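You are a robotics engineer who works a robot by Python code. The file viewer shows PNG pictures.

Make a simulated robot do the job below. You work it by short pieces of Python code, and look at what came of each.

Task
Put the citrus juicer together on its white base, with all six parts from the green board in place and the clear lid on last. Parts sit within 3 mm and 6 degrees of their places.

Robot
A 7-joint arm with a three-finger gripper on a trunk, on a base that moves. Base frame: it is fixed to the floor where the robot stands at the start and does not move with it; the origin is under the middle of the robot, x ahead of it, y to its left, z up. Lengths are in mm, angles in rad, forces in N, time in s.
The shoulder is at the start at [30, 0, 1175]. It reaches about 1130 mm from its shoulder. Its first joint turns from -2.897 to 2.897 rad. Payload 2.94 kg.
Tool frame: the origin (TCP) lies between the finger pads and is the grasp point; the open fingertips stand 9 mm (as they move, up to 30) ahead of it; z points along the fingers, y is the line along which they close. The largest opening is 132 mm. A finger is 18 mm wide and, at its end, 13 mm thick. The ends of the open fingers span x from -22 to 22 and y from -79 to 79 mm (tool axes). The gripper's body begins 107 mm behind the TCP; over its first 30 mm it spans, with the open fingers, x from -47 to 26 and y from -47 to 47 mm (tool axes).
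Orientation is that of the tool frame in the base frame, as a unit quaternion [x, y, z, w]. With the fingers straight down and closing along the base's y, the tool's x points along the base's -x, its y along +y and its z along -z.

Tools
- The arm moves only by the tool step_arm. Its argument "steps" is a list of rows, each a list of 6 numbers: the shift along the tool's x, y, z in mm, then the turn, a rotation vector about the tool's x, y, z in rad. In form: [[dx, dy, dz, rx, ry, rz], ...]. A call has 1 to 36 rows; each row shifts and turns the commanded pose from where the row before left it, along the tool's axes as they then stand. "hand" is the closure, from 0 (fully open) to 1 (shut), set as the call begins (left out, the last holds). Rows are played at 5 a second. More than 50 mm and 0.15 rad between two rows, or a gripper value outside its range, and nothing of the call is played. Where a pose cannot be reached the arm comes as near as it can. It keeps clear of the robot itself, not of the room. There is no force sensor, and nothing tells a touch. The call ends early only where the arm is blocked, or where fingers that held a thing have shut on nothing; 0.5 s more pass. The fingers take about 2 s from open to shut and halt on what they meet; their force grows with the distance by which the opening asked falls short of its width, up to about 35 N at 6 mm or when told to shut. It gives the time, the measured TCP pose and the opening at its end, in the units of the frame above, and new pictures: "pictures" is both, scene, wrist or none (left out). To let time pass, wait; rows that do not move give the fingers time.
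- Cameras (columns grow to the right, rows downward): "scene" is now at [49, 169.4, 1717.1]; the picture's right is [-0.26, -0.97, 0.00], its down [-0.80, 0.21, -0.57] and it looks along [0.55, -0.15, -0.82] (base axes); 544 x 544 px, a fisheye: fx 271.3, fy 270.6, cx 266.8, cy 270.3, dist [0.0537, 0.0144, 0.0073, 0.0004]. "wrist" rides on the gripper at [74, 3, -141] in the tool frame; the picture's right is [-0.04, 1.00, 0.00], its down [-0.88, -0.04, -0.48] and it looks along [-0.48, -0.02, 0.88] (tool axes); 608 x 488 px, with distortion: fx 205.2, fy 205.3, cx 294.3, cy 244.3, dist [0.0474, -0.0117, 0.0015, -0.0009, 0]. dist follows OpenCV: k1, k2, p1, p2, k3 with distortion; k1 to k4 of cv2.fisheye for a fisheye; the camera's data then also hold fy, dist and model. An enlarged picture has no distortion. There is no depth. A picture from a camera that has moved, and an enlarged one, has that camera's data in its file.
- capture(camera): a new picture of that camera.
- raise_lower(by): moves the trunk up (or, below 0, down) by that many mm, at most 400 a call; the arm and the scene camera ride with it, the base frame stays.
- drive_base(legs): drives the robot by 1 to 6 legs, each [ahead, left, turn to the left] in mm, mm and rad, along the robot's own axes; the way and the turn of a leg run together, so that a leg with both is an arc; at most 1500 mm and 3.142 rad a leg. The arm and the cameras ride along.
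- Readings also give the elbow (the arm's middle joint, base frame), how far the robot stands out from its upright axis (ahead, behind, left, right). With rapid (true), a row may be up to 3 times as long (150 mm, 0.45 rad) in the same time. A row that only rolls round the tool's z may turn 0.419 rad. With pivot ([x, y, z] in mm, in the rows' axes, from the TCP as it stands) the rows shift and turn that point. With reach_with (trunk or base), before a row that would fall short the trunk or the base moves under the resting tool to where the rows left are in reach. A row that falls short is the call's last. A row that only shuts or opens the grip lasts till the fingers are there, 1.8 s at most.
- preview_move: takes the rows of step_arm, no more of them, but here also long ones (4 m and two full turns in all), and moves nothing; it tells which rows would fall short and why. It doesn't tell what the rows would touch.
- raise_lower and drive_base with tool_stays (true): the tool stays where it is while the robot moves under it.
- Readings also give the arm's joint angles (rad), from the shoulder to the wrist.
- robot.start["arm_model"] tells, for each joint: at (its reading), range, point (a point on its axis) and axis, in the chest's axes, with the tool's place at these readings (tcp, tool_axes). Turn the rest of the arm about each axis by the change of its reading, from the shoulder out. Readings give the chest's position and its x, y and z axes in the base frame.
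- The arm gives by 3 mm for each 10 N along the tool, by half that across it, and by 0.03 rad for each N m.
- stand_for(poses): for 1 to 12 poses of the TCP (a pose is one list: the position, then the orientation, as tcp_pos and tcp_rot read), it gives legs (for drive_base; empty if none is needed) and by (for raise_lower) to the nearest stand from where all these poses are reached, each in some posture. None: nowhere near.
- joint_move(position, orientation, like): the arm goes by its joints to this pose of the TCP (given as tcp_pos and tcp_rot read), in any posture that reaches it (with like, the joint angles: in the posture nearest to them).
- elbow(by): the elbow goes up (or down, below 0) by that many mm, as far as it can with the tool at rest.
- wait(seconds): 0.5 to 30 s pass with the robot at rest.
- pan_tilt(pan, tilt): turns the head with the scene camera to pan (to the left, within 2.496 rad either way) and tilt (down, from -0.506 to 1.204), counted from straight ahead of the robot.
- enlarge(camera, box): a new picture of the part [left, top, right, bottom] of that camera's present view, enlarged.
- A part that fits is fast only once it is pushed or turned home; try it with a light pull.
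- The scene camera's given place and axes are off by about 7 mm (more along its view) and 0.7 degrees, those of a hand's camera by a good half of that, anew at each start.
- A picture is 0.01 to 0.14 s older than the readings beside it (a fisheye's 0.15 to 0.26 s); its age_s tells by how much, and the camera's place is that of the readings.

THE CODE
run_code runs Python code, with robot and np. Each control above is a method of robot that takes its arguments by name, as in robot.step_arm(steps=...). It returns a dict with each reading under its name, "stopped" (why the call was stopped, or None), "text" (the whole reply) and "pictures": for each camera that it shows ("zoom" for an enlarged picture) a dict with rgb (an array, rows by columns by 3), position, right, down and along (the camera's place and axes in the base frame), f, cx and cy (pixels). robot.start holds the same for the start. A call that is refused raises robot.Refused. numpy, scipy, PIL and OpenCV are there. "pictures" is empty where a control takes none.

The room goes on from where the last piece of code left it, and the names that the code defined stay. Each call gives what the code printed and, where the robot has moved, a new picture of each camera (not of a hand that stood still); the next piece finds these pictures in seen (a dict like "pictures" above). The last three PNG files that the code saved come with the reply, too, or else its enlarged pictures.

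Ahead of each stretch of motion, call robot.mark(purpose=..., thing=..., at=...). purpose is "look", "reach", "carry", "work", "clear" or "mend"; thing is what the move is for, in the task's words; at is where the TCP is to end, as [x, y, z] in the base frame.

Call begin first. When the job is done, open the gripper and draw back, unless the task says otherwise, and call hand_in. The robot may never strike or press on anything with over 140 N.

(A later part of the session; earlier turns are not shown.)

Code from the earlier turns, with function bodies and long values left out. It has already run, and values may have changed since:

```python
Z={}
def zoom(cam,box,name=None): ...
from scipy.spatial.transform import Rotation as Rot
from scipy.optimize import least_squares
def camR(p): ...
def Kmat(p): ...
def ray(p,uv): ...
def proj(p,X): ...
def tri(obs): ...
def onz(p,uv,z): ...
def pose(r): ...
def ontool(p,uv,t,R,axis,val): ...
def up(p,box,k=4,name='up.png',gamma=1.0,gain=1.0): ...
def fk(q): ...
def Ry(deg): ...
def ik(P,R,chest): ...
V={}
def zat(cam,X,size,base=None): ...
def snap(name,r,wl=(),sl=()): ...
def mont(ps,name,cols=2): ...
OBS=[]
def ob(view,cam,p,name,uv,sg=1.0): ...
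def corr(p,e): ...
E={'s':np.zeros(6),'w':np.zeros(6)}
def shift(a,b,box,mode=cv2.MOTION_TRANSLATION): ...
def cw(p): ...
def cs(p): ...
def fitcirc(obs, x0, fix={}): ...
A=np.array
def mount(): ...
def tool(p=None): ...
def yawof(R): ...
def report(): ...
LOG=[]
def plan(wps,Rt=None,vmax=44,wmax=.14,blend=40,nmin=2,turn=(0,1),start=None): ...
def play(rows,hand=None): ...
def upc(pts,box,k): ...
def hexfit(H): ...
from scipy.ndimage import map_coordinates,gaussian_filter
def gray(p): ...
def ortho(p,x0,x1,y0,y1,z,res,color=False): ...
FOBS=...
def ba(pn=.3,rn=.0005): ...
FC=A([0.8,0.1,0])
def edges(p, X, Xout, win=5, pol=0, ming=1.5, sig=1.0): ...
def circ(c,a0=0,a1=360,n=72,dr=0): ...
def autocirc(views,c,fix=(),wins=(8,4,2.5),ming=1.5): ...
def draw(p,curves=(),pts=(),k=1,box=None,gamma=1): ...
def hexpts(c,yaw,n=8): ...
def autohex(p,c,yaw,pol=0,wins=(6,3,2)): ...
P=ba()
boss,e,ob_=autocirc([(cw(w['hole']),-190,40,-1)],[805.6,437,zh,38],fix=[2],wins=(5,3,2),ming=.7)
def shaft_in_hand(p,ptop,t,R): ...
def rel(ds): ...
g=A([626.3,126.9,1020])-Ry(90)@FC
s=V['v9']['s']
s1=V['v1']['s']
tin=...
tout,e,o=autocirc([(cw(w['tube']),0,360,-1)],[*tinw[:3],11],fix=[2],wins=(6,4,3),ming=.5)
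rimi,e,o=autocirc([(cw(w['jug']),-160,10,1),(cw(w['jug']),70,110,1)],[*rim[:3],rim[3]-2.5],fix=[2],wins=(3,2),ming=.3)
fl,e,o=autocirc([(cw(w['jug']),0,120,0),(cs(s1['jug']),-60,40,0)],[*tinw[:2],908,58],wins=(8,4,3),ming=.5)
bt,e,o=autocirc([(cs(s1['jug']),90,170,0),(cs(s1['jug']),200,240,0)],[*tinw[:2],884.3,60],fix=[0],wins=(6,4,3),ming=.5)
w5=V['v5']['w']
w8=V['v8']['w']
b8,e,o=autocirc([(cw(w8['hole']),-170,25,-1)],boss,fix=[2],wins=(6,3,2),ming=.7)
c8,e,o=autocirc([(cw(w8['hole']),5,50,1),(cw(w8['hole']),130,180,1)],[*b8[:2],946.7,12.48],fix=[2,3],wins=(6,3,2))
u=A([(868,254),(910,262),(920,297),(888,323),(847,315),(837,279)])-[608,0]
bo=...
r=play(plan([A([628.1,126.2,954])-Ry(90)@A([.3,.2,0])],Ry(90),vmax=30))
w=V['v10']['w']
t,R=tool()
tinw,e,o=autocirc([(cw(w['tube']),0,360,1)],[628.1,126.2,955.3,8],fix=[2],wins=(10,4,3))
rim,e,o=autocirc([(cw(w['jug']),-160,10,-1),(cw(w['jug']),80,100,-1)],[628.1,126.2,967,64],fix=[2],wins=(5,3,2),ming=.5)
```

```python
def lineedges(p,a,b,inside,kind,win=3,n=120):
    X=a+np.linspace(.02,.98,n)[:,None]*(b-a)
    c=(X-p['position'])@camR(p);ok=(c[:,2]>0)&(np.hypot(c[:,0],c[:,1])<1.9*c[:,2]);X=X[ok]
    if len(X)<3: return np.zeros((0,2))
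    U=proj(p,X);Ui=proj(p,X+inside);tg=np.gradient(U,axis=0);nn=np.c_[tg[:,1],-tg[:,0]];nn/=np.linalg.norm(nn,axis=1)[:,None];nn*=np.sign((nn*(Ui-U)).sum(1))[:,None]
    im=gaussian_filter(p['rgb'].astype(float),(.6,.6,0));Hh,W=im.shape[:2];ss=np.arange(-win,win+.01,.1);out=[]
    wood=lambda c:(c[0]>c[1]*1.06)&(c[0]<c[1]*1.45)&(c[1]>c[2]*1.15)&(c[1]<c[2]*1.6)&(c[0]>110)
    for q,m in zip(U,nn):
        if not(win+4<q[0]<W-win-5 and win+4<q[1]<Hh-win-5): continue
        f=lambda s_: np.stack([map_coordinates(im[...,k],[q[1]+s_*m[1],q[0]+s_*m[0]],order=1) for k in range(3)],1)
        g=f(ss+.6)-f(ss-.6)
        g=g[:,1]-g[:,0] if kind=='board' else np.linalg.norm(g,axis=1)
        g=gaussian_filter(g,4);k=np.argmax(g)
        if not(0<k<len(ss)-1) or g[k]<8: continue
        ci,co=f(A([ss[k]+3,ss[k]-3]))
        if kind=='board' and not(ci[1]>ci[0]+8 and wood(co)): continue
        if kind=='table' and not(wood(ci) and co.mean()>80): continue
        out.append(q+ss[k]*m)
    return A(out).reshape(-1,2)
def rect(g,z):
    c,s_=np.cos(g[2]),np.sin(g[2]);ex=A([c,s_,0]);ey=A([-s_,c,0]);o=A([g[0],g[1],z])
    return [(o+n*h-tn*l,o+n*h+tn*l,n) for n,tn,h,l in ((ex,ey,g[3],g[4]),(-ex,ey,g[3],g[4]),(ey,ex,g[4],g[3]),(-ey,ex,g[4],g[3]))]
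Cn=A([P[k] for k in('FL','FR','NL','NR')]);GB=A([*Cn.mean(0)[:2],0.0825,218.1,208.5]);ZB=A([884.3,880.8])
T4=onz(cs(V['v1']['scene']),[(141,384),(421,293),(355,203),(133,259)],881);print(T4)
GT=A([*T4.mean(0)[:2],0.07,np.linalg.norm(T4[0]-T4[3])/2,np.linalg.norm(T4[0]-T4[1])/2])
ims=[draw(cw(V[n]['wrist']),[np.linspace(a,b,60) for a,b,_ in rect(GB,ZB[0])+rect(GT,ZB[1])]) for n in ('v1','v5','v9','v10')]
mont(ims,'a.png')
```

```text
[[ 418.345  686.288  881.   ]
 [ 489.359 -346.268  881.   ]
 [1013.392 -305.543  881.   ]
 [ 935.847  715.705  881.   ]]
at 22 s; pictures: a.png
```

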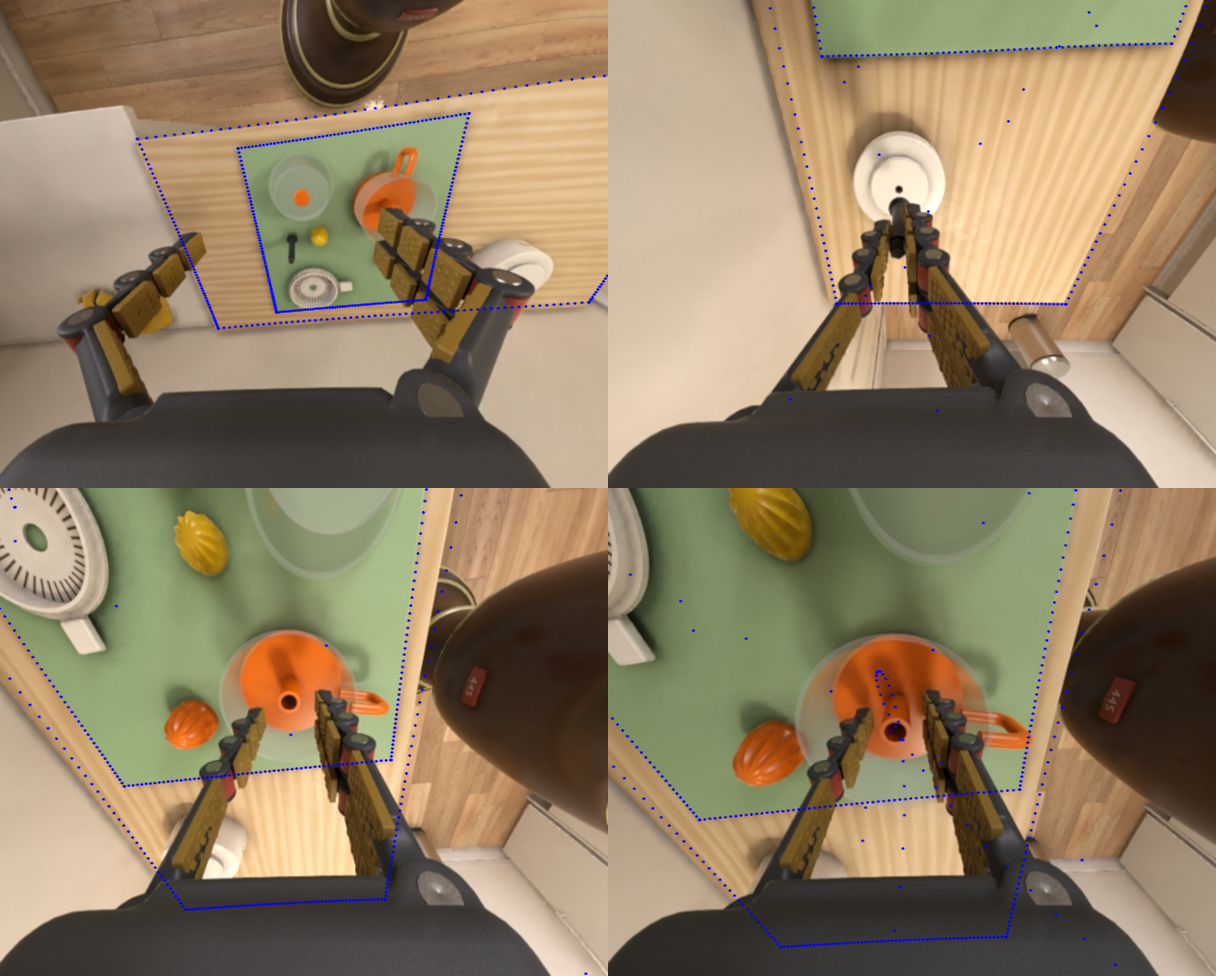

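```python
GT=A([T4.mean(0)[0]+5,T4.mean(0)[1],0.0825,264,515])
D={}  # per view pose correction (camera axes)
def cv_(n,p=None): return corr(p or V[n]['wrist'],E['w']+D.get(n,0))
def getlines(n,win):
    p=cv_(n);out=[]
    for kind,L in (('board',rect(GB,ZB[0])),('table',rect(GT,ZB[1]))):
        for i,(a,b,nr) in enumerate(L):
            U=lineedges(p,a,b,-nr,kind,win,120 if kind=='board' else 200)
            if len(U)>3: out.append((kind,i,ray(p,U)@camR(p),U))
    return out
def lineres(p,lines,GB,GT,ZB):
    Rm=camR(p);o=p['position'];LB=rect(GB,ZB[0]);LT=rect(GT,ZB[1]);res=[]
    for kind,i,dc,U in lines:
        a,b,nr=(LB if kind=='board' else LT)[i]
        if kind=='board' and (o-a)@nr>0: a=A([a[0],a[1],ZB[1]]);b=A([b[0],b[1],ZB[1]])
        N=np.cross(a-o,b-o);N/=np.linalg.norm(N)
        res.append(dc@(Rm.T@N)/(.002 if kind=='board' else .003))
    return np.concatenate(res)
LN={}
def ba2(win):
    global GB,GT,ZB,P
    views=list(V);names=sorted({o[3] for o in OBS if o[3] not in('FL','FR','NL','NR')});O=[o for o in OBS if o[3] in names]
    for n in views: LN[n]=getlines(n,win)
    N=24+3*len(names)
    def f(x):
        e={'s':x[:6],'w':x[6:12]};Pp=dict(zip(names,x[24:N].reshape(-1,3)));Dd=dict(zip(views,x[N:].reshape(-1,6)))
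        res=[(proj(corr(o[2],e[o[1]]+(Dd[o[0]] if o[1]=='w' else 0)),Pp[o[3]])[0]-o[4])/o[5] for o in O]
        for v,p,uv,X in FOBS:
            t,R=tool(p);res.append((proj(corr(p,e['w']),t+R@A(X))[0]-uv)/3)
        for n in views:
            q=lineres(corr(V[n]['wrist'],e['w']+Dd[n]),LN[n],x[12:17],x[17:22],x[22:24]);res.append(np.sign(q)*np.sqrt(np.log1p(4*q*q)/4))
        return np.r_[np.concatenate(res),x[:6]/[6,6,14,.01,.01,.01],x[6:12]/[4,4,9,.006,.006,.006],(x[22]-x[23]-3.5)/1,(x[N:].reshape(-1,6)/([1]*3+[.003]*3)).ravel()]
    x0=np.r_[E['s'],E['w'],GB,GT,ZB,np.ravel([P[n] for n in names]),np.ravel([D.get(n,np.zeros(6)) for n in views])]
    s_=least_squares(f,x0,x_scale='jac',max_nfev=25);x=s_.x
    E['s'],E['w'],GB,GT,ZB=x[:6],x[6:12],x[12:17],x[17:22],x[22:24]
    P.update(zip(names,x[24:N].reshape(-1,3)));D.update(zip(views,x[N:].reshape(-1,6)))
    return s_.cost,len(s_.fun)
# centres of fitted circles as point observations
for n in ('v6','v7','v8'):
    p=V[n]['w']['hole'];b2,e,_=autocirc([(cw(p),-170,25,-1)],boss,fix=[2],wins=(6,3,2),ming=.7);ob(n,'w',p,'hole',proj(cw(p),b2[:3])[0],.7)
for n in ('v9','v10'):
    p=V[n]['w']['tube'];b2,e,_=autocirc([(cw(p),0,360,1)],[628.1,126.2,955.3,8],fix=[2],wins=(10,4,3));ob(n,'w',p,'tube',proj(cw(p),b2[:3])[0],.5)
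for win in (7,4,2.5): print(ba2(win))
K6=A([1,1,1,1e3,1e3,1e3])
print(E['s']*K6,E['w']*K6,GB,GT,ZB)
for k in P: print(k,P[k])
def ttool(n): return tool(corr(V[n]['wrist'],D[n]))
for n in V:
    t,R=tool(V[n]['wrist']);t2,R2=ttool(n);q=lineres(cv_(n),LN[n],GB,GT,ZB)
    print(n,'cam',t,R[:2,2]*1e3,'true',t2,R2[:2,2]*1e3,'%.2f'%yawof(R2),'read',V[n]['r']['tcp_pos'],len(q),'%.2f'%np.median(abs(q)))
for l in LOG: print(l[2],l[3][:2,2]*1e3,yawof(l[3]))
```

```text
(np.float64(318.8317803089086), 4478)
(np.float64(177.57718689913204), 4799)
(np.float64(148.97301957746583), 4737)
[  1.603  -1.457  17.157   8.951 -11.713  -5.416] [ 4.535 -2.838  9.691 -1.352 -3.55  -0.788] [714.442  62.65    0.084 219.303 209.584] [726.122 184.537   0.073 268.717 524.23 ] [883.371 875.658]
FL [913.544 288.65  884.325]
FR [ 947.952 -126.237  884.369]
NL [478.858 253.453 884.341]
NR [ 513.247 -162.877  884.275]
collar [705.321 -68.092 900.394]
hole [805.645 436.873 944.41 ]
knob [590.736 -44.453 976.178]
sh [857.022 -18.981 890.   ]
stip [701.666  -6.415 925.996]
top [705.4   -67.68  995.001]
tube [628.025 126.342 956.377]
v0 cam [ 442.407 -229.754 1188.485] [-3.527  2.26 ] true [ 441.394 -229.261 1188.735] [-1.377  1.728] 0.02 read [442.3, -228.8, 1188.5] 758 0.22
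v1 cam [ 563.968  -58.932 1189.316] [-4.475  1.736] true [ 564.647  -58.985 1188.546] [-4.515  2.109] 0.07 read [564.2, -60.5, 1189.3] 802 0.14
v2 cam [ 700.453  -69.163 1075.176] [ 2.04  -1.131] true [ 700.748  -69.737 1075.615] [ 1.924 -1.148] 89.89 read [702.3, -69.2, 1076.4] 511 0.16
v3 cam [704.242 -66.971 982.322] [ 1.546 -0.494] true [704.803 -66.957 982.186] [-0.194 -0.492] 89.92 read [705.7, -67.5, 983.3] 333 0.13
v4 cam [704.262 -67.261 983.331] [-0.689  2.417] true [704.684 -67.063 983.076] [-1.28   0.859] 89.91 read [705.6, -67.7, 983.8] 366 0.15
v5 cam [ 803.401  438.929 1105.126] [ 2.02  -4.305] true [ 803.115  438.501 1105.125] [ 3.373 -2.795] 95.90 read [802.3, 438.9, 1105.3] 359 0.14
v6 cam [ 806.529  435.568 1046.645] [-2.829 -1.449] true [ 806.096  435.8   1046.852] [-2.229 -3.177] 92.60 read [806.1, 434.7, 1048.3] 266 0.11
v7 cam [ 806.496  437.339 1029.228] [-5.845 -3.072] true [ 806.973  436.758 1028.682] [-4.701 -3.191] 92.54 read [807.1, 437.5, 1029.5] 258 0.12
v8 cam [ 806.763  436.906 1027.602] [-6.62  -6.133] true [ 806.612  436.374 1027.639] [-4.802 -5.339] 92.57 read [807.6, 437.6, 1029.8] 275 0.12
v9 cam [ 626.438  127.302 1016.425] [1.705 4.917] true [ 626.187  127.176 1017.95 ] [1.306 3.696] 90.07 read [626.7, 127.3, 1017.3] 357 0.11
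v10 cam [626.771 126.967 955.469] [ 1.544 -7.991] true [626.891 127.979 954.707] [ 0.617 -8.229] 90.09 read [627.2, 127.6, 955.5] 295 0.13
[ 701.818  -69.795 1075.635] [ 4.476 -1.733] 90.04268534522157
[706.685 -67.28  983.468] [ 2.434 -0.605] 90.09319758744032
[706.685 -67.28  983.468] [ 2.434 -0.605] 90.09319758744032
[ 805.537  438.098 1104.922] [ 3.129 -3.02 ] 95.87744060881447
[ 808.481  436.252 1046.423] [ 2.862 -3.135] 92.37745957337391
[ 808.889  437.02  1027.423] [ 2.862 -3.135] 92.37745957337391
[ 808.889  437.02  1027.423] [ 2.862 -3.135] 92.37745957337391
[ 627.723  128.36  1017.18 ] [9.5   2.979] 89.83617323882487
[630.065 127.427 954.772] [ 7.767 -1.928] 89.67751139975104
at 22 s; pictures: none, as the robot has not moved
```

```python
def loc(n,verbose=True):
    D[n]=np.zeros(6)
    for win in (3.5,2.5):
        LN[n]=getlines(n,win)
        def f(x):
            q=lineres(corr(V[n]['wrist'],E['w']+x),LN[n],GB,GT,ZB)
            return np.r_[np.sign(q)*np.sqrt(np.log1p(4*q*q)/4),x/([.7]*3+[.0015]*3)]
        D[n]=least_squares(f,D[n],x_scale=[1,1,1,.003,.003,.003]).x
    t,R=ttool(n)
    if verbose: print(n,'true',t,R[:2,2]*1e3,'%.2f'%yawof(R))
    return t,R
t,R=ttool('v10')
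row=np.r_[R.T@A([1.1,-1.0,0]),R.T@A([.004,0,0])]
r=play([row,[0]*6,[0]*6,[0]*6],1.0)
snap('v11',r,[('jug',(628,126,945),260),('tube',(628,126,950),100)],[('jug',(615,120,950),65)])
w=V['v11']['w'];t,R=loc('v11')
def jugfit(n,t,R,g):
    w=V[n]['w'];pt=cv_(n,w['tube']);pj=cv_(n,w['jug'])
    a=t+R@g[0];b=t+R@g[1];c=t+R@g[2];y=yawof(R)-90
    ti,e1,o=autocirc([(pt,0,360,1)],[*a,8.05],fix=[2],wins=(10,4,3))
    ri,e2,o2=autocirc([(pj,y-165,y-125,-1),(pj,y-55,y-10,-1),(pj,y+85,y+97,-1)],[*b,64.2],fix=[2],wins=(4,3,2),ming=.4)
    fl,e3,o3=autocirc([(pj,y-160,y-130,0),(pj,y-45,y+20,0)],[*c,60.8],fix=[2],wins=(4,3,2),ming=.4)
    for nm,c_,e in (('tube',ti,e1),('rim',ri,e2),('floor',fl,e3)): print(nm,c_,'%.2f'%e,R.T@(c_[:3]-t))
    return (ti,ri,fl),[draw(pj,[circ(ri),circ(fl)],[x[1] for x in o2+o3]),draw(pt,[circ(ti)])]
G=[R.T@(A([628.1,126.3,z])-t) for z in (956.4,967.5,904.2)]
t10,R10=ttool('v10')
J10,i0=jugfit('v10',t10,R10,[R10.T@(A([628.1,126.3,z])-t10) for z in (956.4,967.5,904.2)])
J11,i1=jugfit('v11',t,R,G)
mont(i0+i1,'a.png')
```

```text
rows 4 stopped None t 22.5 read [627.3, 125.4, 955.4] width 22.0 q [0.096, 0.134, 0.562, 1.843, 0.003, 0.597, -1.662] trunk [-238.0, 302.0]
tool [626.71  126.115 955.969] yaw 89.77 zaxis [   1.487   -1.208 -999.998]
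meas-cmd [-4.448 -0.304  1.195] [-3.287  6.308  1.568]
v11 true [627.889 126.152 955.095] [ 1.686 -2.117] 89.73
tube [628.024 126.325 956.4     8.03 ] 0.01 [ 1.67  -1.131 -1.679]
rim [628.152 126.44  967.5    64.461] 0.15 [  1.646  -1.266 -12.779]
floor [628.167 126.803 904.2    60.811] 0.09 [ 0.762 -1.243 50.516]
tube [627.634 125.967 956.4     8.025] 0.03 [ 0.189  0.252 -1.305]
rim [627.718 126.494 967.5    64.739] 0.05 [ -0.315   0.152 -12.406]
floor [627.818 126.441 904.2    60.824] 0.06 [-0.396  0.159 50.895]
at 23 s; pictures: scene, wrist, a.png
```

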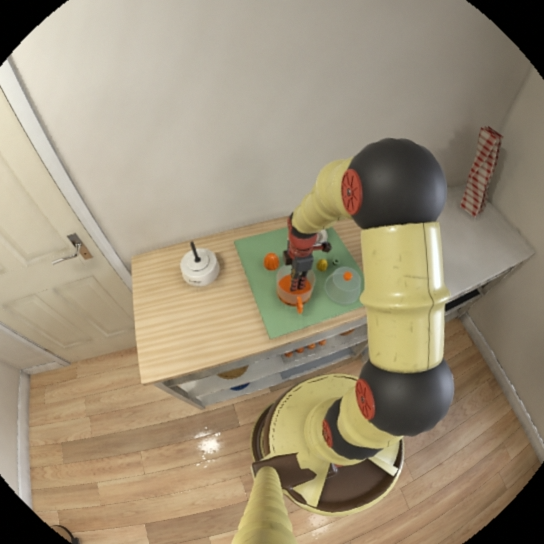

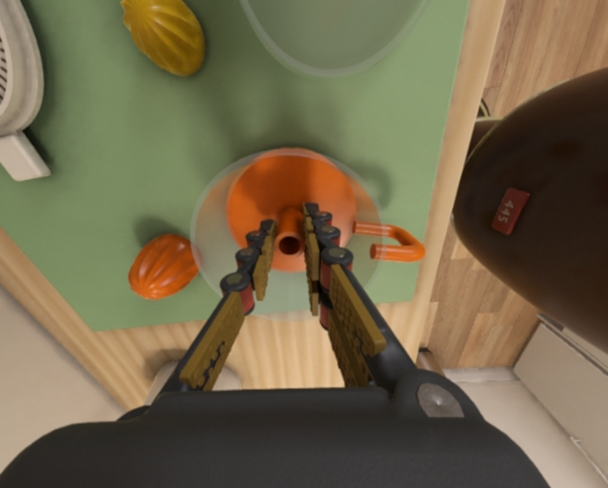

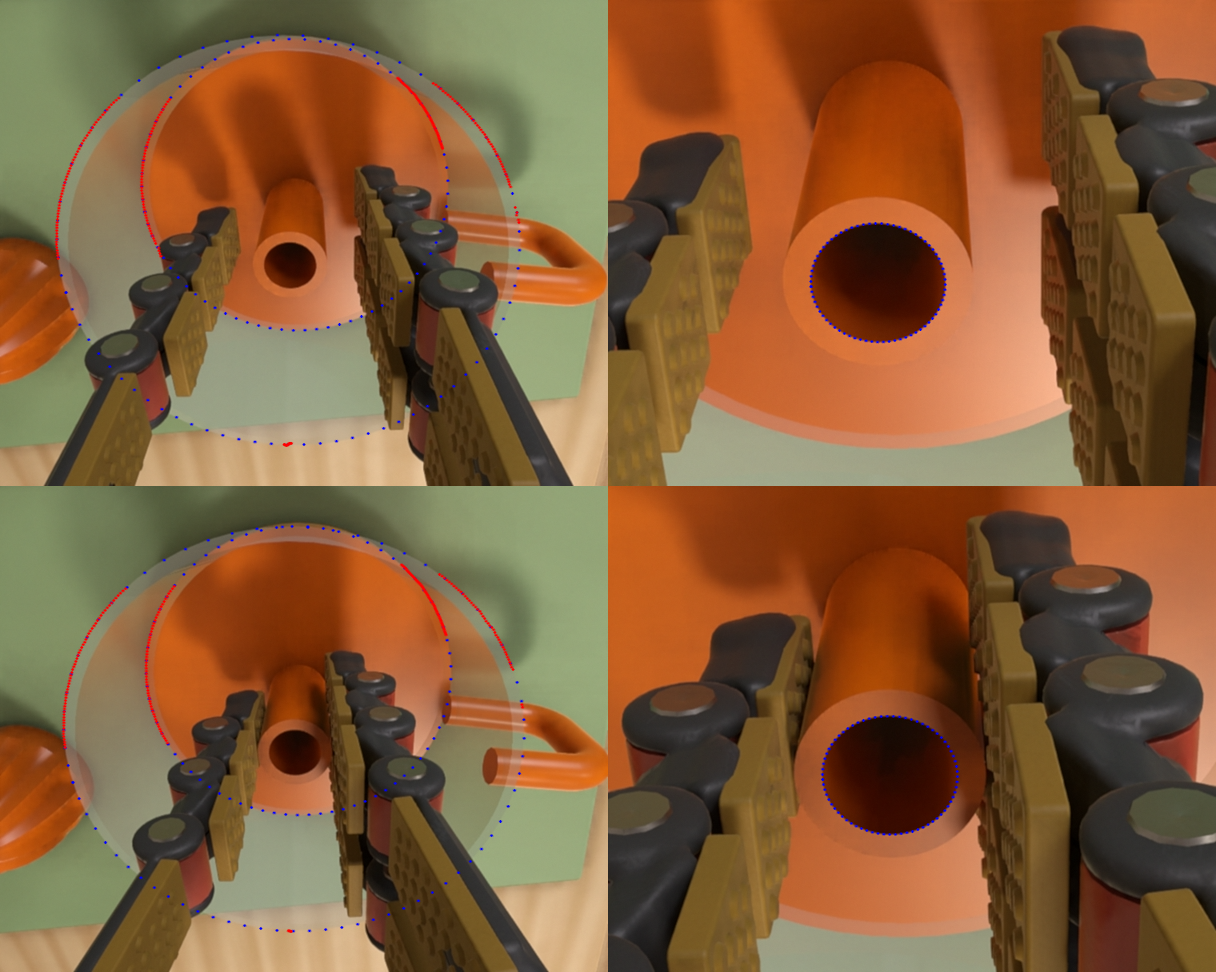

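```python
robot.mark(purpose='carry',thing='jug over the shaft onto the white base',at=[806,437,1004])
AX=A([805.7,436.9])
G=[R.T@(c[:3]-t) for c in J11]
r=play(plan([t+[0,0,195],[*AX,1140]],Ry(90),blend=95,start=(t,R)))
t,R=tool()
snap('v12',r,[('jug',t+[0,0,-10],260),('tube',t+[0,0,-5],100),('base',(*AX,930),150)],[('jug',(795,432,1040),75),('top',(795,432,1040),45)])
t,R=loc('v12');J12,i1=jugfit('v12',t,R,G)
s=V['v12']['s']
mont(i1+[s['jug'],s['top']],'a.png')
```

```text
rows 14 stopped None t 25.9 read [806.7, 436.8, 1145.5] width 21.5 q [-0.382, 0.525, 0.213, 1.152, 0.009, 1.241, -1.194] trunk [-238.0, 302.0]
tool [ 806.676  437.539 1143.249] yaw 90.24 zaxis [  -0.789    7.988 -999.968]
meas-cmd [-1.406  1.295  1.186] [3.784 6.87  5.045]
v12 true [ 807.314  436.727 1144.063] [-0.019  8.028] 90.14
tube [ 806.987  436.59  1145.366    8.058] 0.04 [ 0.125  0.327 -1.304]
rim [ 807.778  437.491 1156.471   64.605] 0.12 [ -0.863  -0.466 -12.401]
floor [ 807.073  437.784 1093.173   60.831] 0.07 [-0.65   0.239 50.897]
at 26 s; pictures: scene, wrist, a.png
```

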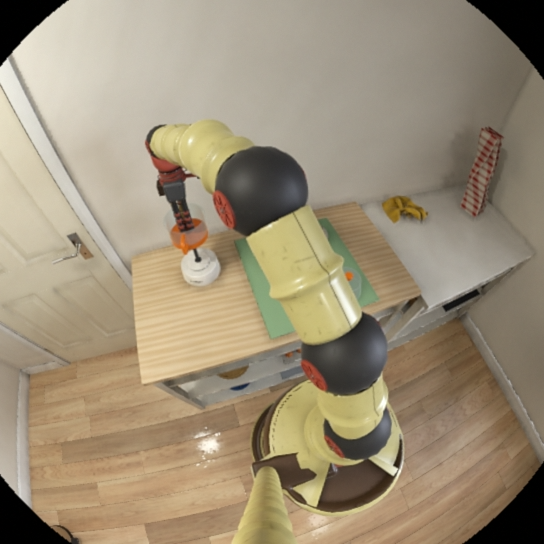

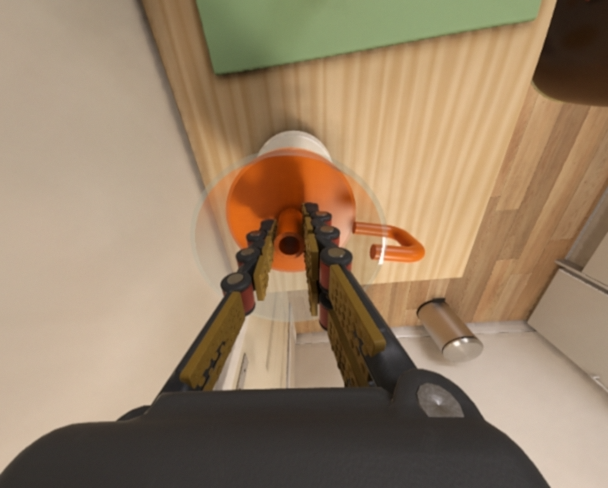

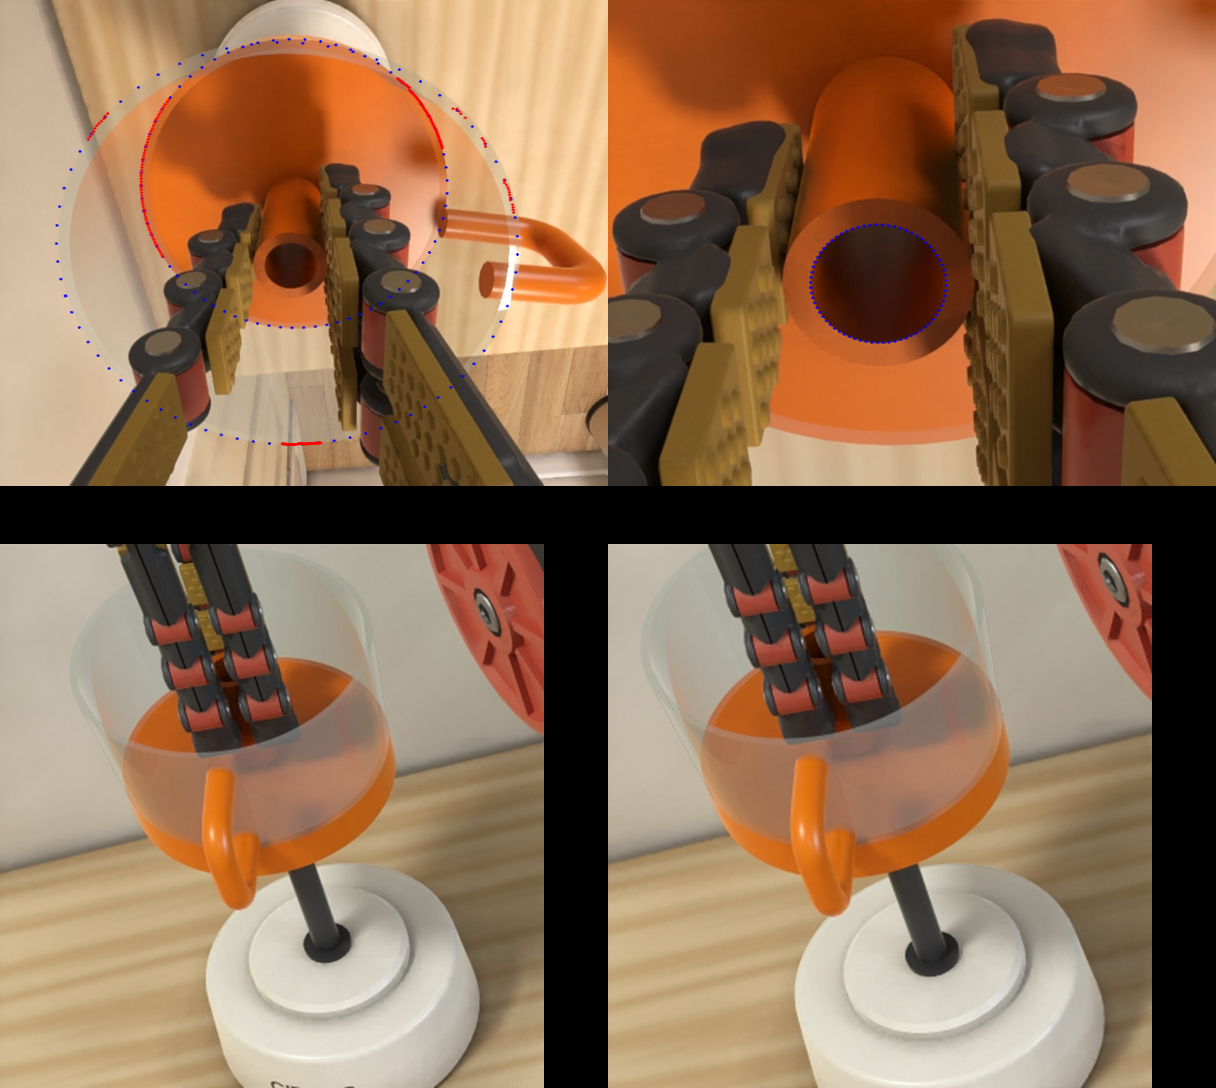

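```python
Rt=Rot.from_rotvec([-.006,0,0]).as_matrix()@R
r=play(plan([[AX[0]+.4,AX[1]-.3,1102]],Rt,vmax=18,start=(t,R)))
t,R=tool()
snap('v13',r,[('jug',t+[0,0,-10],260),('tube',t+[0,0,-5],100),('base',(*AX,930),150)],[('jug',(795,432,1020),60)])
t,R=loc('v13');J13,i1=jugfit('v13',t,R,G)
s=V['v13']['s']
ps=cs(s['jug'])
bs,e,_=autocirc([(ps,100,260,-1)],[*AX,944.4,38.8],fix=[2,3],wins=(4,3,2),ming=.5);print('boss scene',bs,e)
bt,e,o=autocirc([(ps,100,160,0),(ps,195,270,0)],[*AX,t[2]-70.3,60.9],fix=[2],wins=(5,3,2));print('bottom scene',bt,e)
mont(i1+[draw(ps,[circ(bs),circ(bt)])],'a.png')
```

```text
rows 4 stopped None t 27.7 read [804.3, 436.9, 1102.9] width 21.5 q [-0.386, 0.536, 0.25, 1.183, 0.0, 1.168, -1.187] trunk [-238.0, 302.0]
tool [ 805.733  437.331 1102.795] yaw 90.22 zaxis [  -1.954   -3.406 -999.992]
meas-cmd [-1.391  1.371  2.801] [-1.606  8.058  4.731]
v13 true [ 805.304  436.847 1101.755] [-2.54  -3.531] 90.16
tube [ 804.997  436.72  1103.061    8.029] 0.04 [ 0.131  0.311 -1.305]
rim [ 805.676  437.233 1114.16    64.27 ] 0.14 [ -0.341  -0.342 -12.407]
floor [ 804.946  437.149 1050.86    60.775] 0.06 [-0.482  0.227 50.894]
Traceback (most recent call last):
  File "code34", line 8, in <module>
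    bs,e,_=autocirc([(ps,100,260,-1)],[*AX,944.4,38.8],fix=[2,3],wins=(4,3,2),ming=.5);print('boss scene',bs,e)
           ~~~~~~~~^^^^^^^^^^^^^^^^^^^^^^^^^^^^^^^^^^^^^^^^^^^^^^^^^^^^^^^^^^^^^^^^^^^
  File "code23", line 20, in autocirc
    c,e=fitcirc(obs,c,fix)
        ~~~~~~~^^^^^^^^^^^
  File "code13", line 9, in fitcirc
    s=least_squares(f,x0[free],loss='soft_l1',f_scale=.2);a=x0.copy();a[free]=s.x
  File "code13", line 8, in f
    return np.concatenate([np.linalg.norm(np.atleast_2d(onz(p,u,a[2]))[:,:2]-a[:2],axis=1)-a[3] for p,u in obs])
           ~~~~~~~~~~~~~~^^^^^^^^^^^^^^^^^^^^^^^^^^^^^^^^^^^^^^^^^^^^^^^^^^^^^^^^^^^^^^^^^^^^^^^^^^^^^^^^^^^^^^^
ValueError: need at least one array to concatenate
at 28 s; pictures: scene, wrist, 164_zoom.png, 165_zoom.png, 166_zoom.png
```

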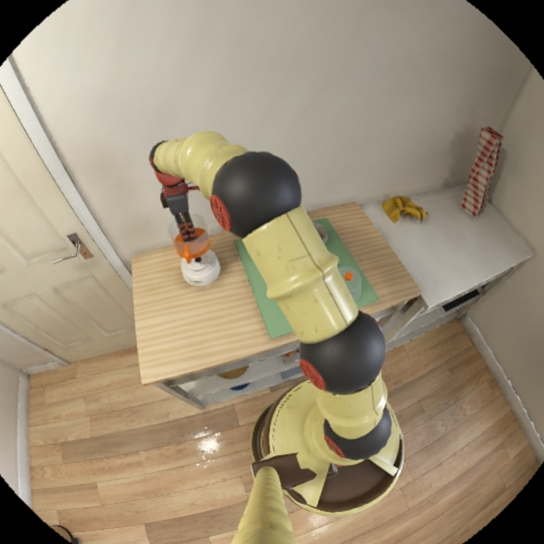

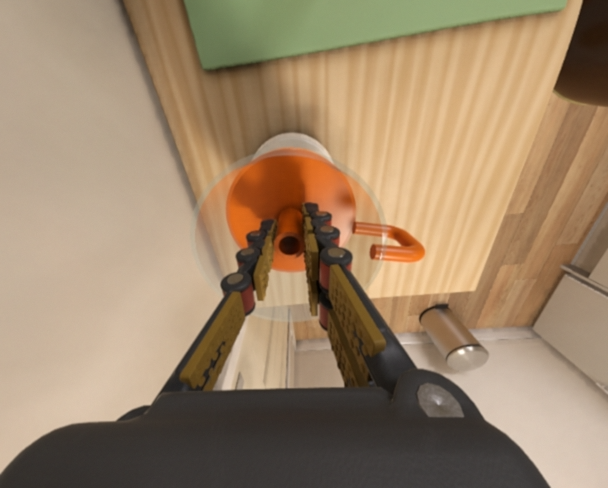

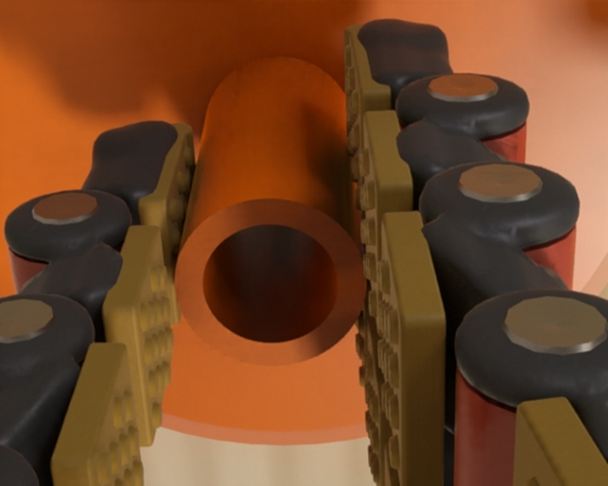

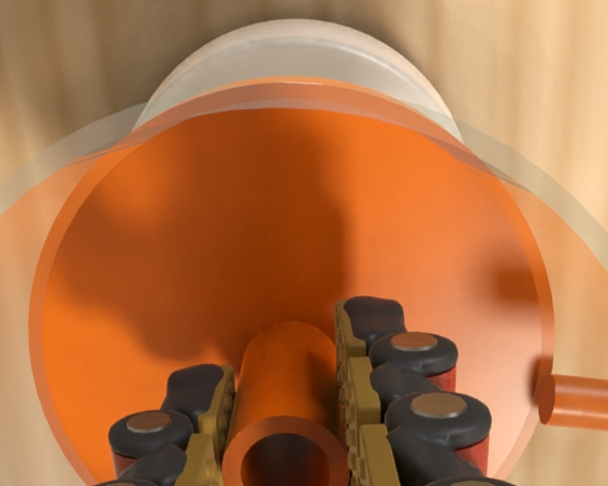

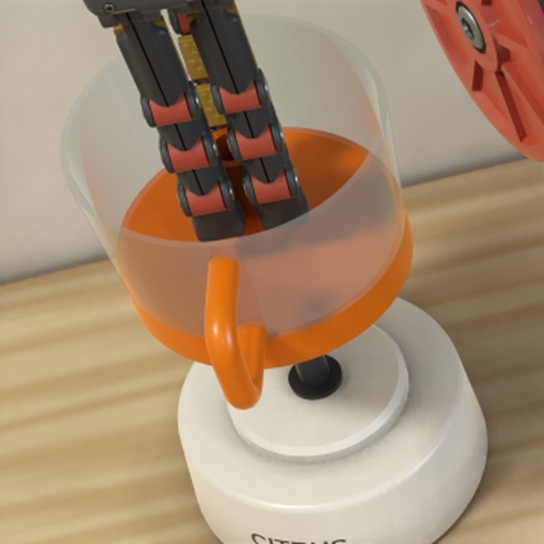

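```python
r=play(rel([(.7,-.2,-3),(0,0,-6),(0,0,-7),(0,0,-7),(0,0,-7)]))
t,R=tool()
snap('v14',r,[('jug',t+[0,0,-10],260),('tube',t+[0,0,-5],100)],[('jug',(795,432,1000),60)])
t,R=loc('v14');J14,i1=jugfit('v14',t,R,G)
mont(i1+[V['v14']['s']['jug']],'a.png',3)
```

```text
rows 5 stopped None t 29.0 read [806.1, 436.3, 1070.5] width 21.5 q [-0.386, 0.55, 0.276, 1.199, 0.0, 1.115, -1.187] trunk [-238.0, 302.0]
tool [ 805.749  436.236 1070.688] yaw 90.24 zaxis [  -5.911   -3.373 -999.977]
meas-cmd [-2.316  0.432  0.687] [-1.564 12.016  5.057]
v14 true [ 806.136  436.793 1070.981] [-4.705 -2.594] 90.22
tube [ 805.802  436.669 1072.287    8.029] 0.03 [ 0.126  0.341 -1.304]
rim [ 806.423  437.249 1083.386   64.284] 0.11 [ -0.423  -0.23  -12.408]
floor [ 805.624  437.104 1020.086   60.752] 0.06 [-0.444  0.27  50.895]
at 29 s; pictures: scene, wrist, a.png
```

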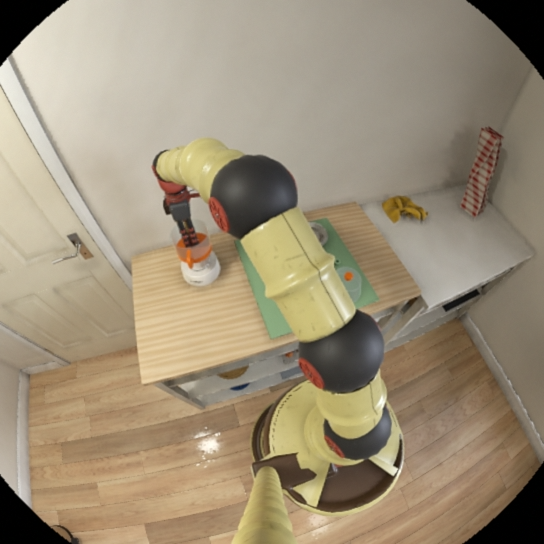

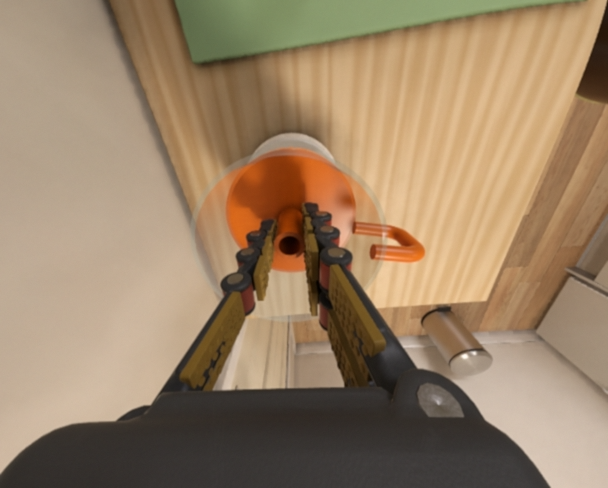

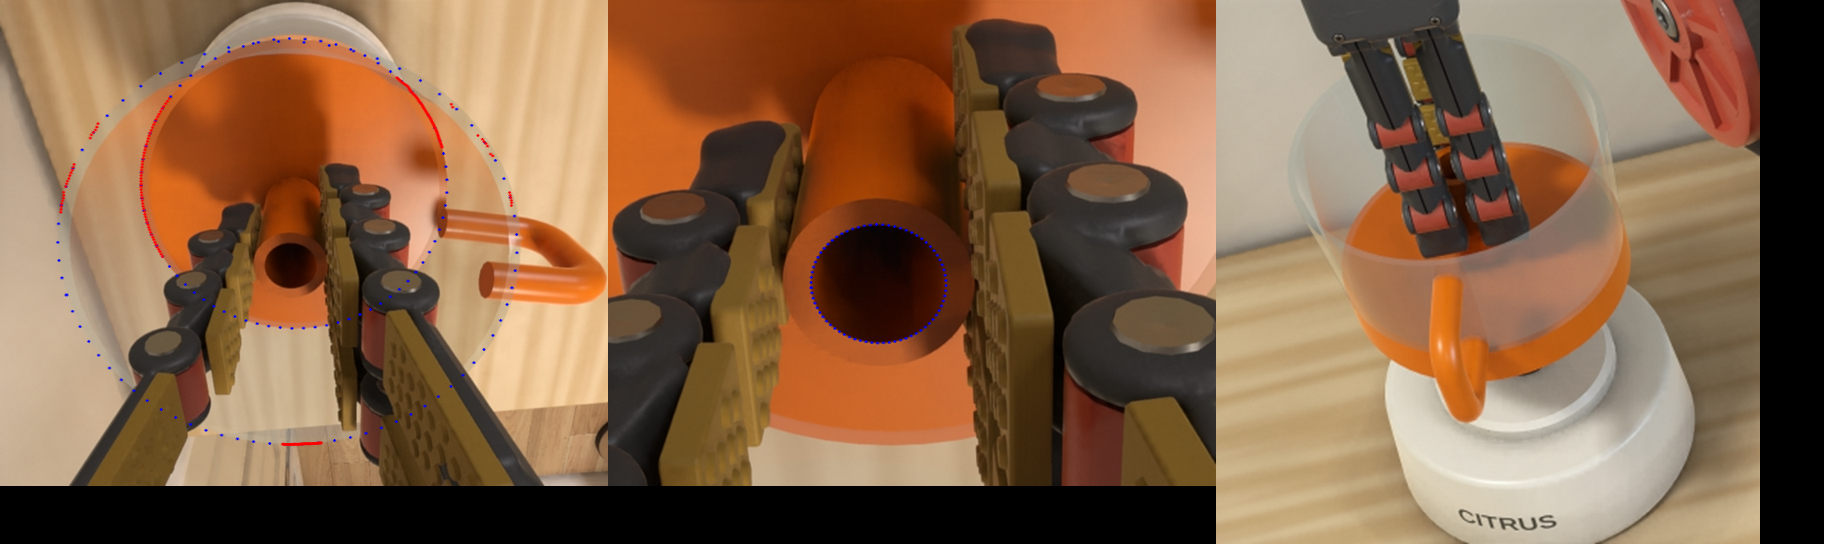

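```python
Rt=Rot.from_rotvec([0,-.004,0]).as_matrix()@R
r=play(plan([[AX[0]+.3,AX[1]-.1,1003.5]],Rt,vmax=16,start=(t,R)))
t,R=tool()
snap('v15',r,[('jug',t+[0,0,-10],260),('tube',t+[0,0,5],100)],[('jug',(795,432,965),50)])
t,R=loc('v15')
mont([V['v15']['w']['jug'],V['v15']['w']['tube'],V['v15']['s']['jug']],'a.png',3)
J15,i1=jugfit('v15',t,R,G)
```

```text
rows 7 stopped None t 30.9 read [805.4, 436.4, 1004.7] width 21.5 q [-0.386, 0.59, 0.328, 1.222, -0.005, 0.991, -1.183] trunk [-238.0, 302.0]
tool [ 806.088  435.767 1003.778] yaw 90.18 zaxis [   2.985   -3.841 -999.988]
meas-cmd [-2.57  -0.097  1.256] [-2.039  7.117  3.963]
v15 true [ 806.251  435.813 1003.144] [ 4.098 -3.949] 90.17
tube [ 805.895  435.689 1004.448    8.044] 0.03 [ 0.128  0.35  -1.305]
rim [ 805.964  435.835 1015.548   64.444] 0.11 [  0.026   0.236 -12.405]
floor [806.249 436.261 952.248  60.912] 0.09 [-0.65   0.208 50.893]
at 31 s; pictures: scene, wrist, a.png
```

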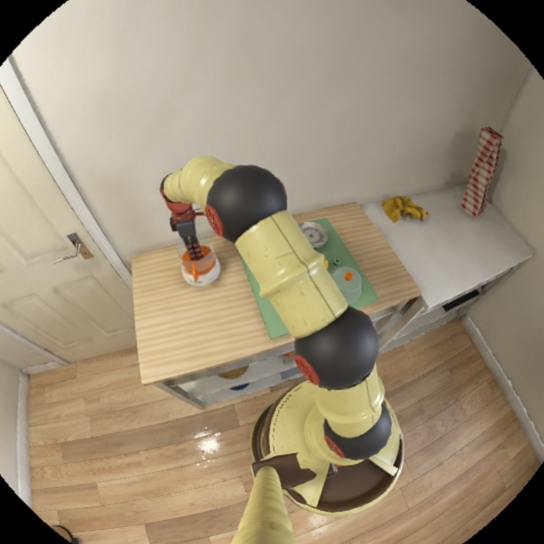

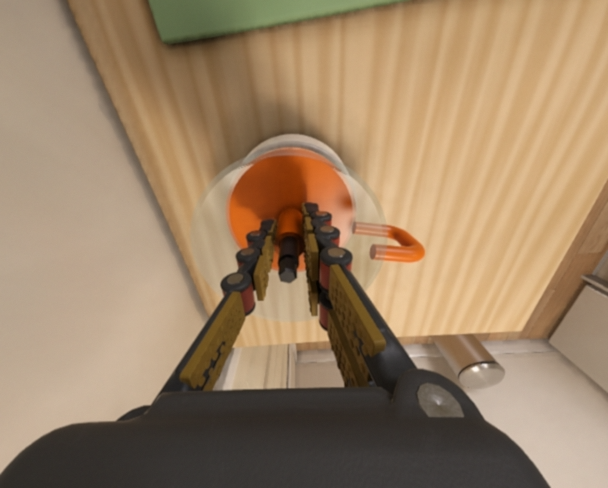

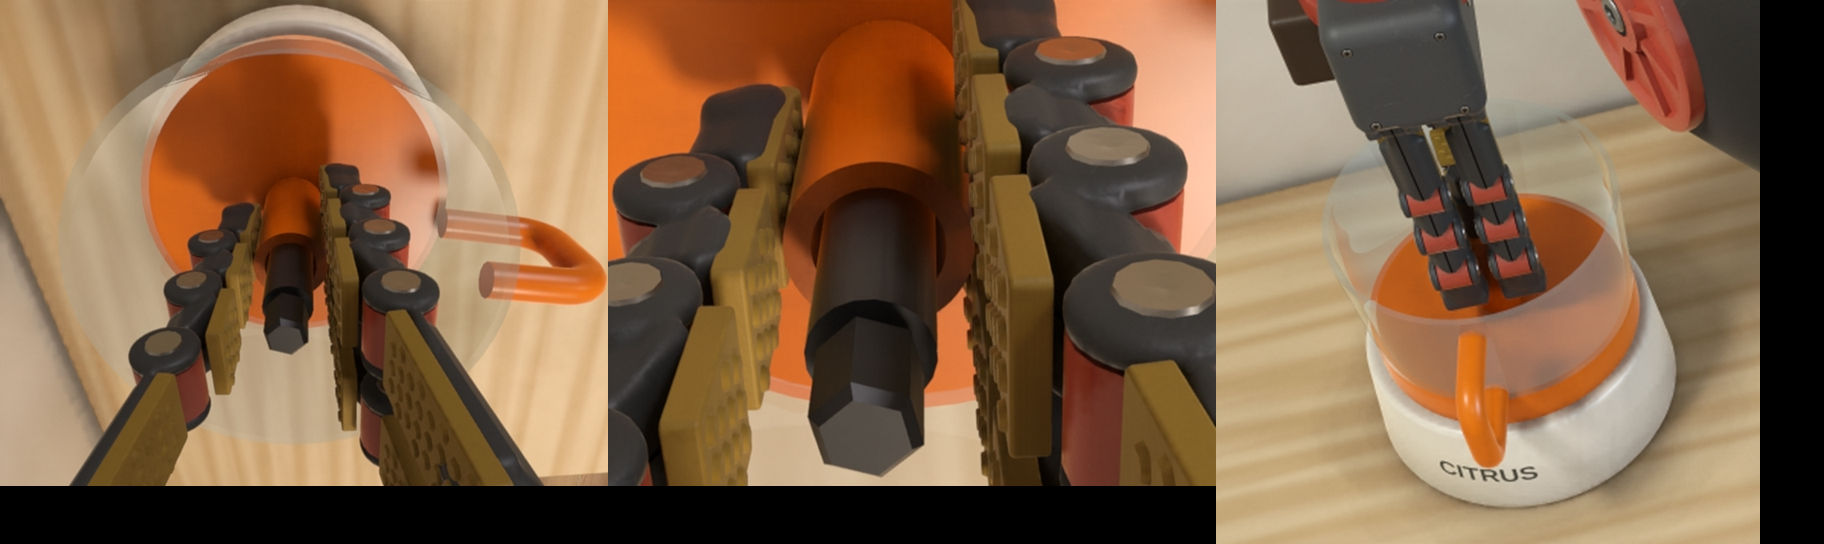

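```python
robot.mark(purpose='work',thing='jug pressed home on the white base',at=[806,436,1002])
r=play(rel([(0,.3,-2.5)]))
t,R=tool()
snap('v16',r,[('jug',t+[0,0,-10],260),('tube',t+[0,0,5],100)],[('jug',(795,432,965),50)])
t,R=loc('v16')
J16,i1=jugfit('v16',t,R,G)
# strainer geometry from the stored views
p1=cv_('v1',V['v1']['w']['str']);p2=cv_('v2',V['v2']['w']['str']);p0=cv_('v0',Z['w_shaft0']);ps=cs(V['v1']['s']['str']);p4=cv_('v4')
so,e,_=autocirc([(p1,-80,80,-1),(p2,0,110,-1),(p0,-50,70,-1),(ps,-90,30,-1)],[855.5,-19,911,60.5],wins=(8,4,2.5));print('rim out',so,e)
sf,e,_=autocirc([(p1,110,260,-1),(p2,-180,-50,-1),(p0,130,280,-1),(ps,130,240,-1)],[855.5,-19,899,67],wins=(8,4,2.5));print('flange bottom',sf,e)
sh,e,_=autocirc([(p1,0,360,1),(p2,0,360,1),(p0,0,360,1),(ps,0,360,1)],[856.5,-19,890,10.3],wins=(5,3,2.5));print('hole',sh,e)
mont([draw(p,[circ(so),circ(sf),circ(sh,n=20)]) for p in (p1,p2,p0,ps)],'a.png')
mont([draw(p1,k=4,box=(450,180,590,300)),draw(ps,k=4,box=(60,255,200,375)),draw(p0,k=4,box=(350,270,490,390)),draw(cv_('v10'),k=6,box=(0,110,90,190))],'b.png')
```

```text
rows 1 stopped None t 31.3 read [805.5, 436.6, 1004.3] width 21.5 q [-0.386, 0.593, 0.328, 1.216, -0.003, 0.995, -1.187] trunk [-238.0, 302.0]
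tool [ 805.674  436.552 1003.111] yaw 90.27 zaxis [   0.142   -3.269 -999.995]
meas-cmd [-3.003  0.383  3.088] [-1.469  9.964  5.478]
v16 true [ 806.427  436.313 1002.709] [ 1.971 -3.857] 90.25
tube [ 806.079  436.177 1004.014    8.031] 0.05 [ 0.14   0.346 -1.305]
rim [ 806.197  436.511 1015.113   64.578] 0.21 [ -0.151   0.205 -12.405]
floor [806.288 436.742 951.814  60.884] 0.09 [-0.626  0.237 50.893]
rim out [857.209 -19.207 910.58   60.135] 0.40021751334767375
flange bottom [857.355 -19.153 896.622  66.898] 0.2752646619499203
hole [857.142 -19.013 889.992  10.245] 0.3096671404785106
at 31 s; pictures: scene, wrist, a.png, b.png
```

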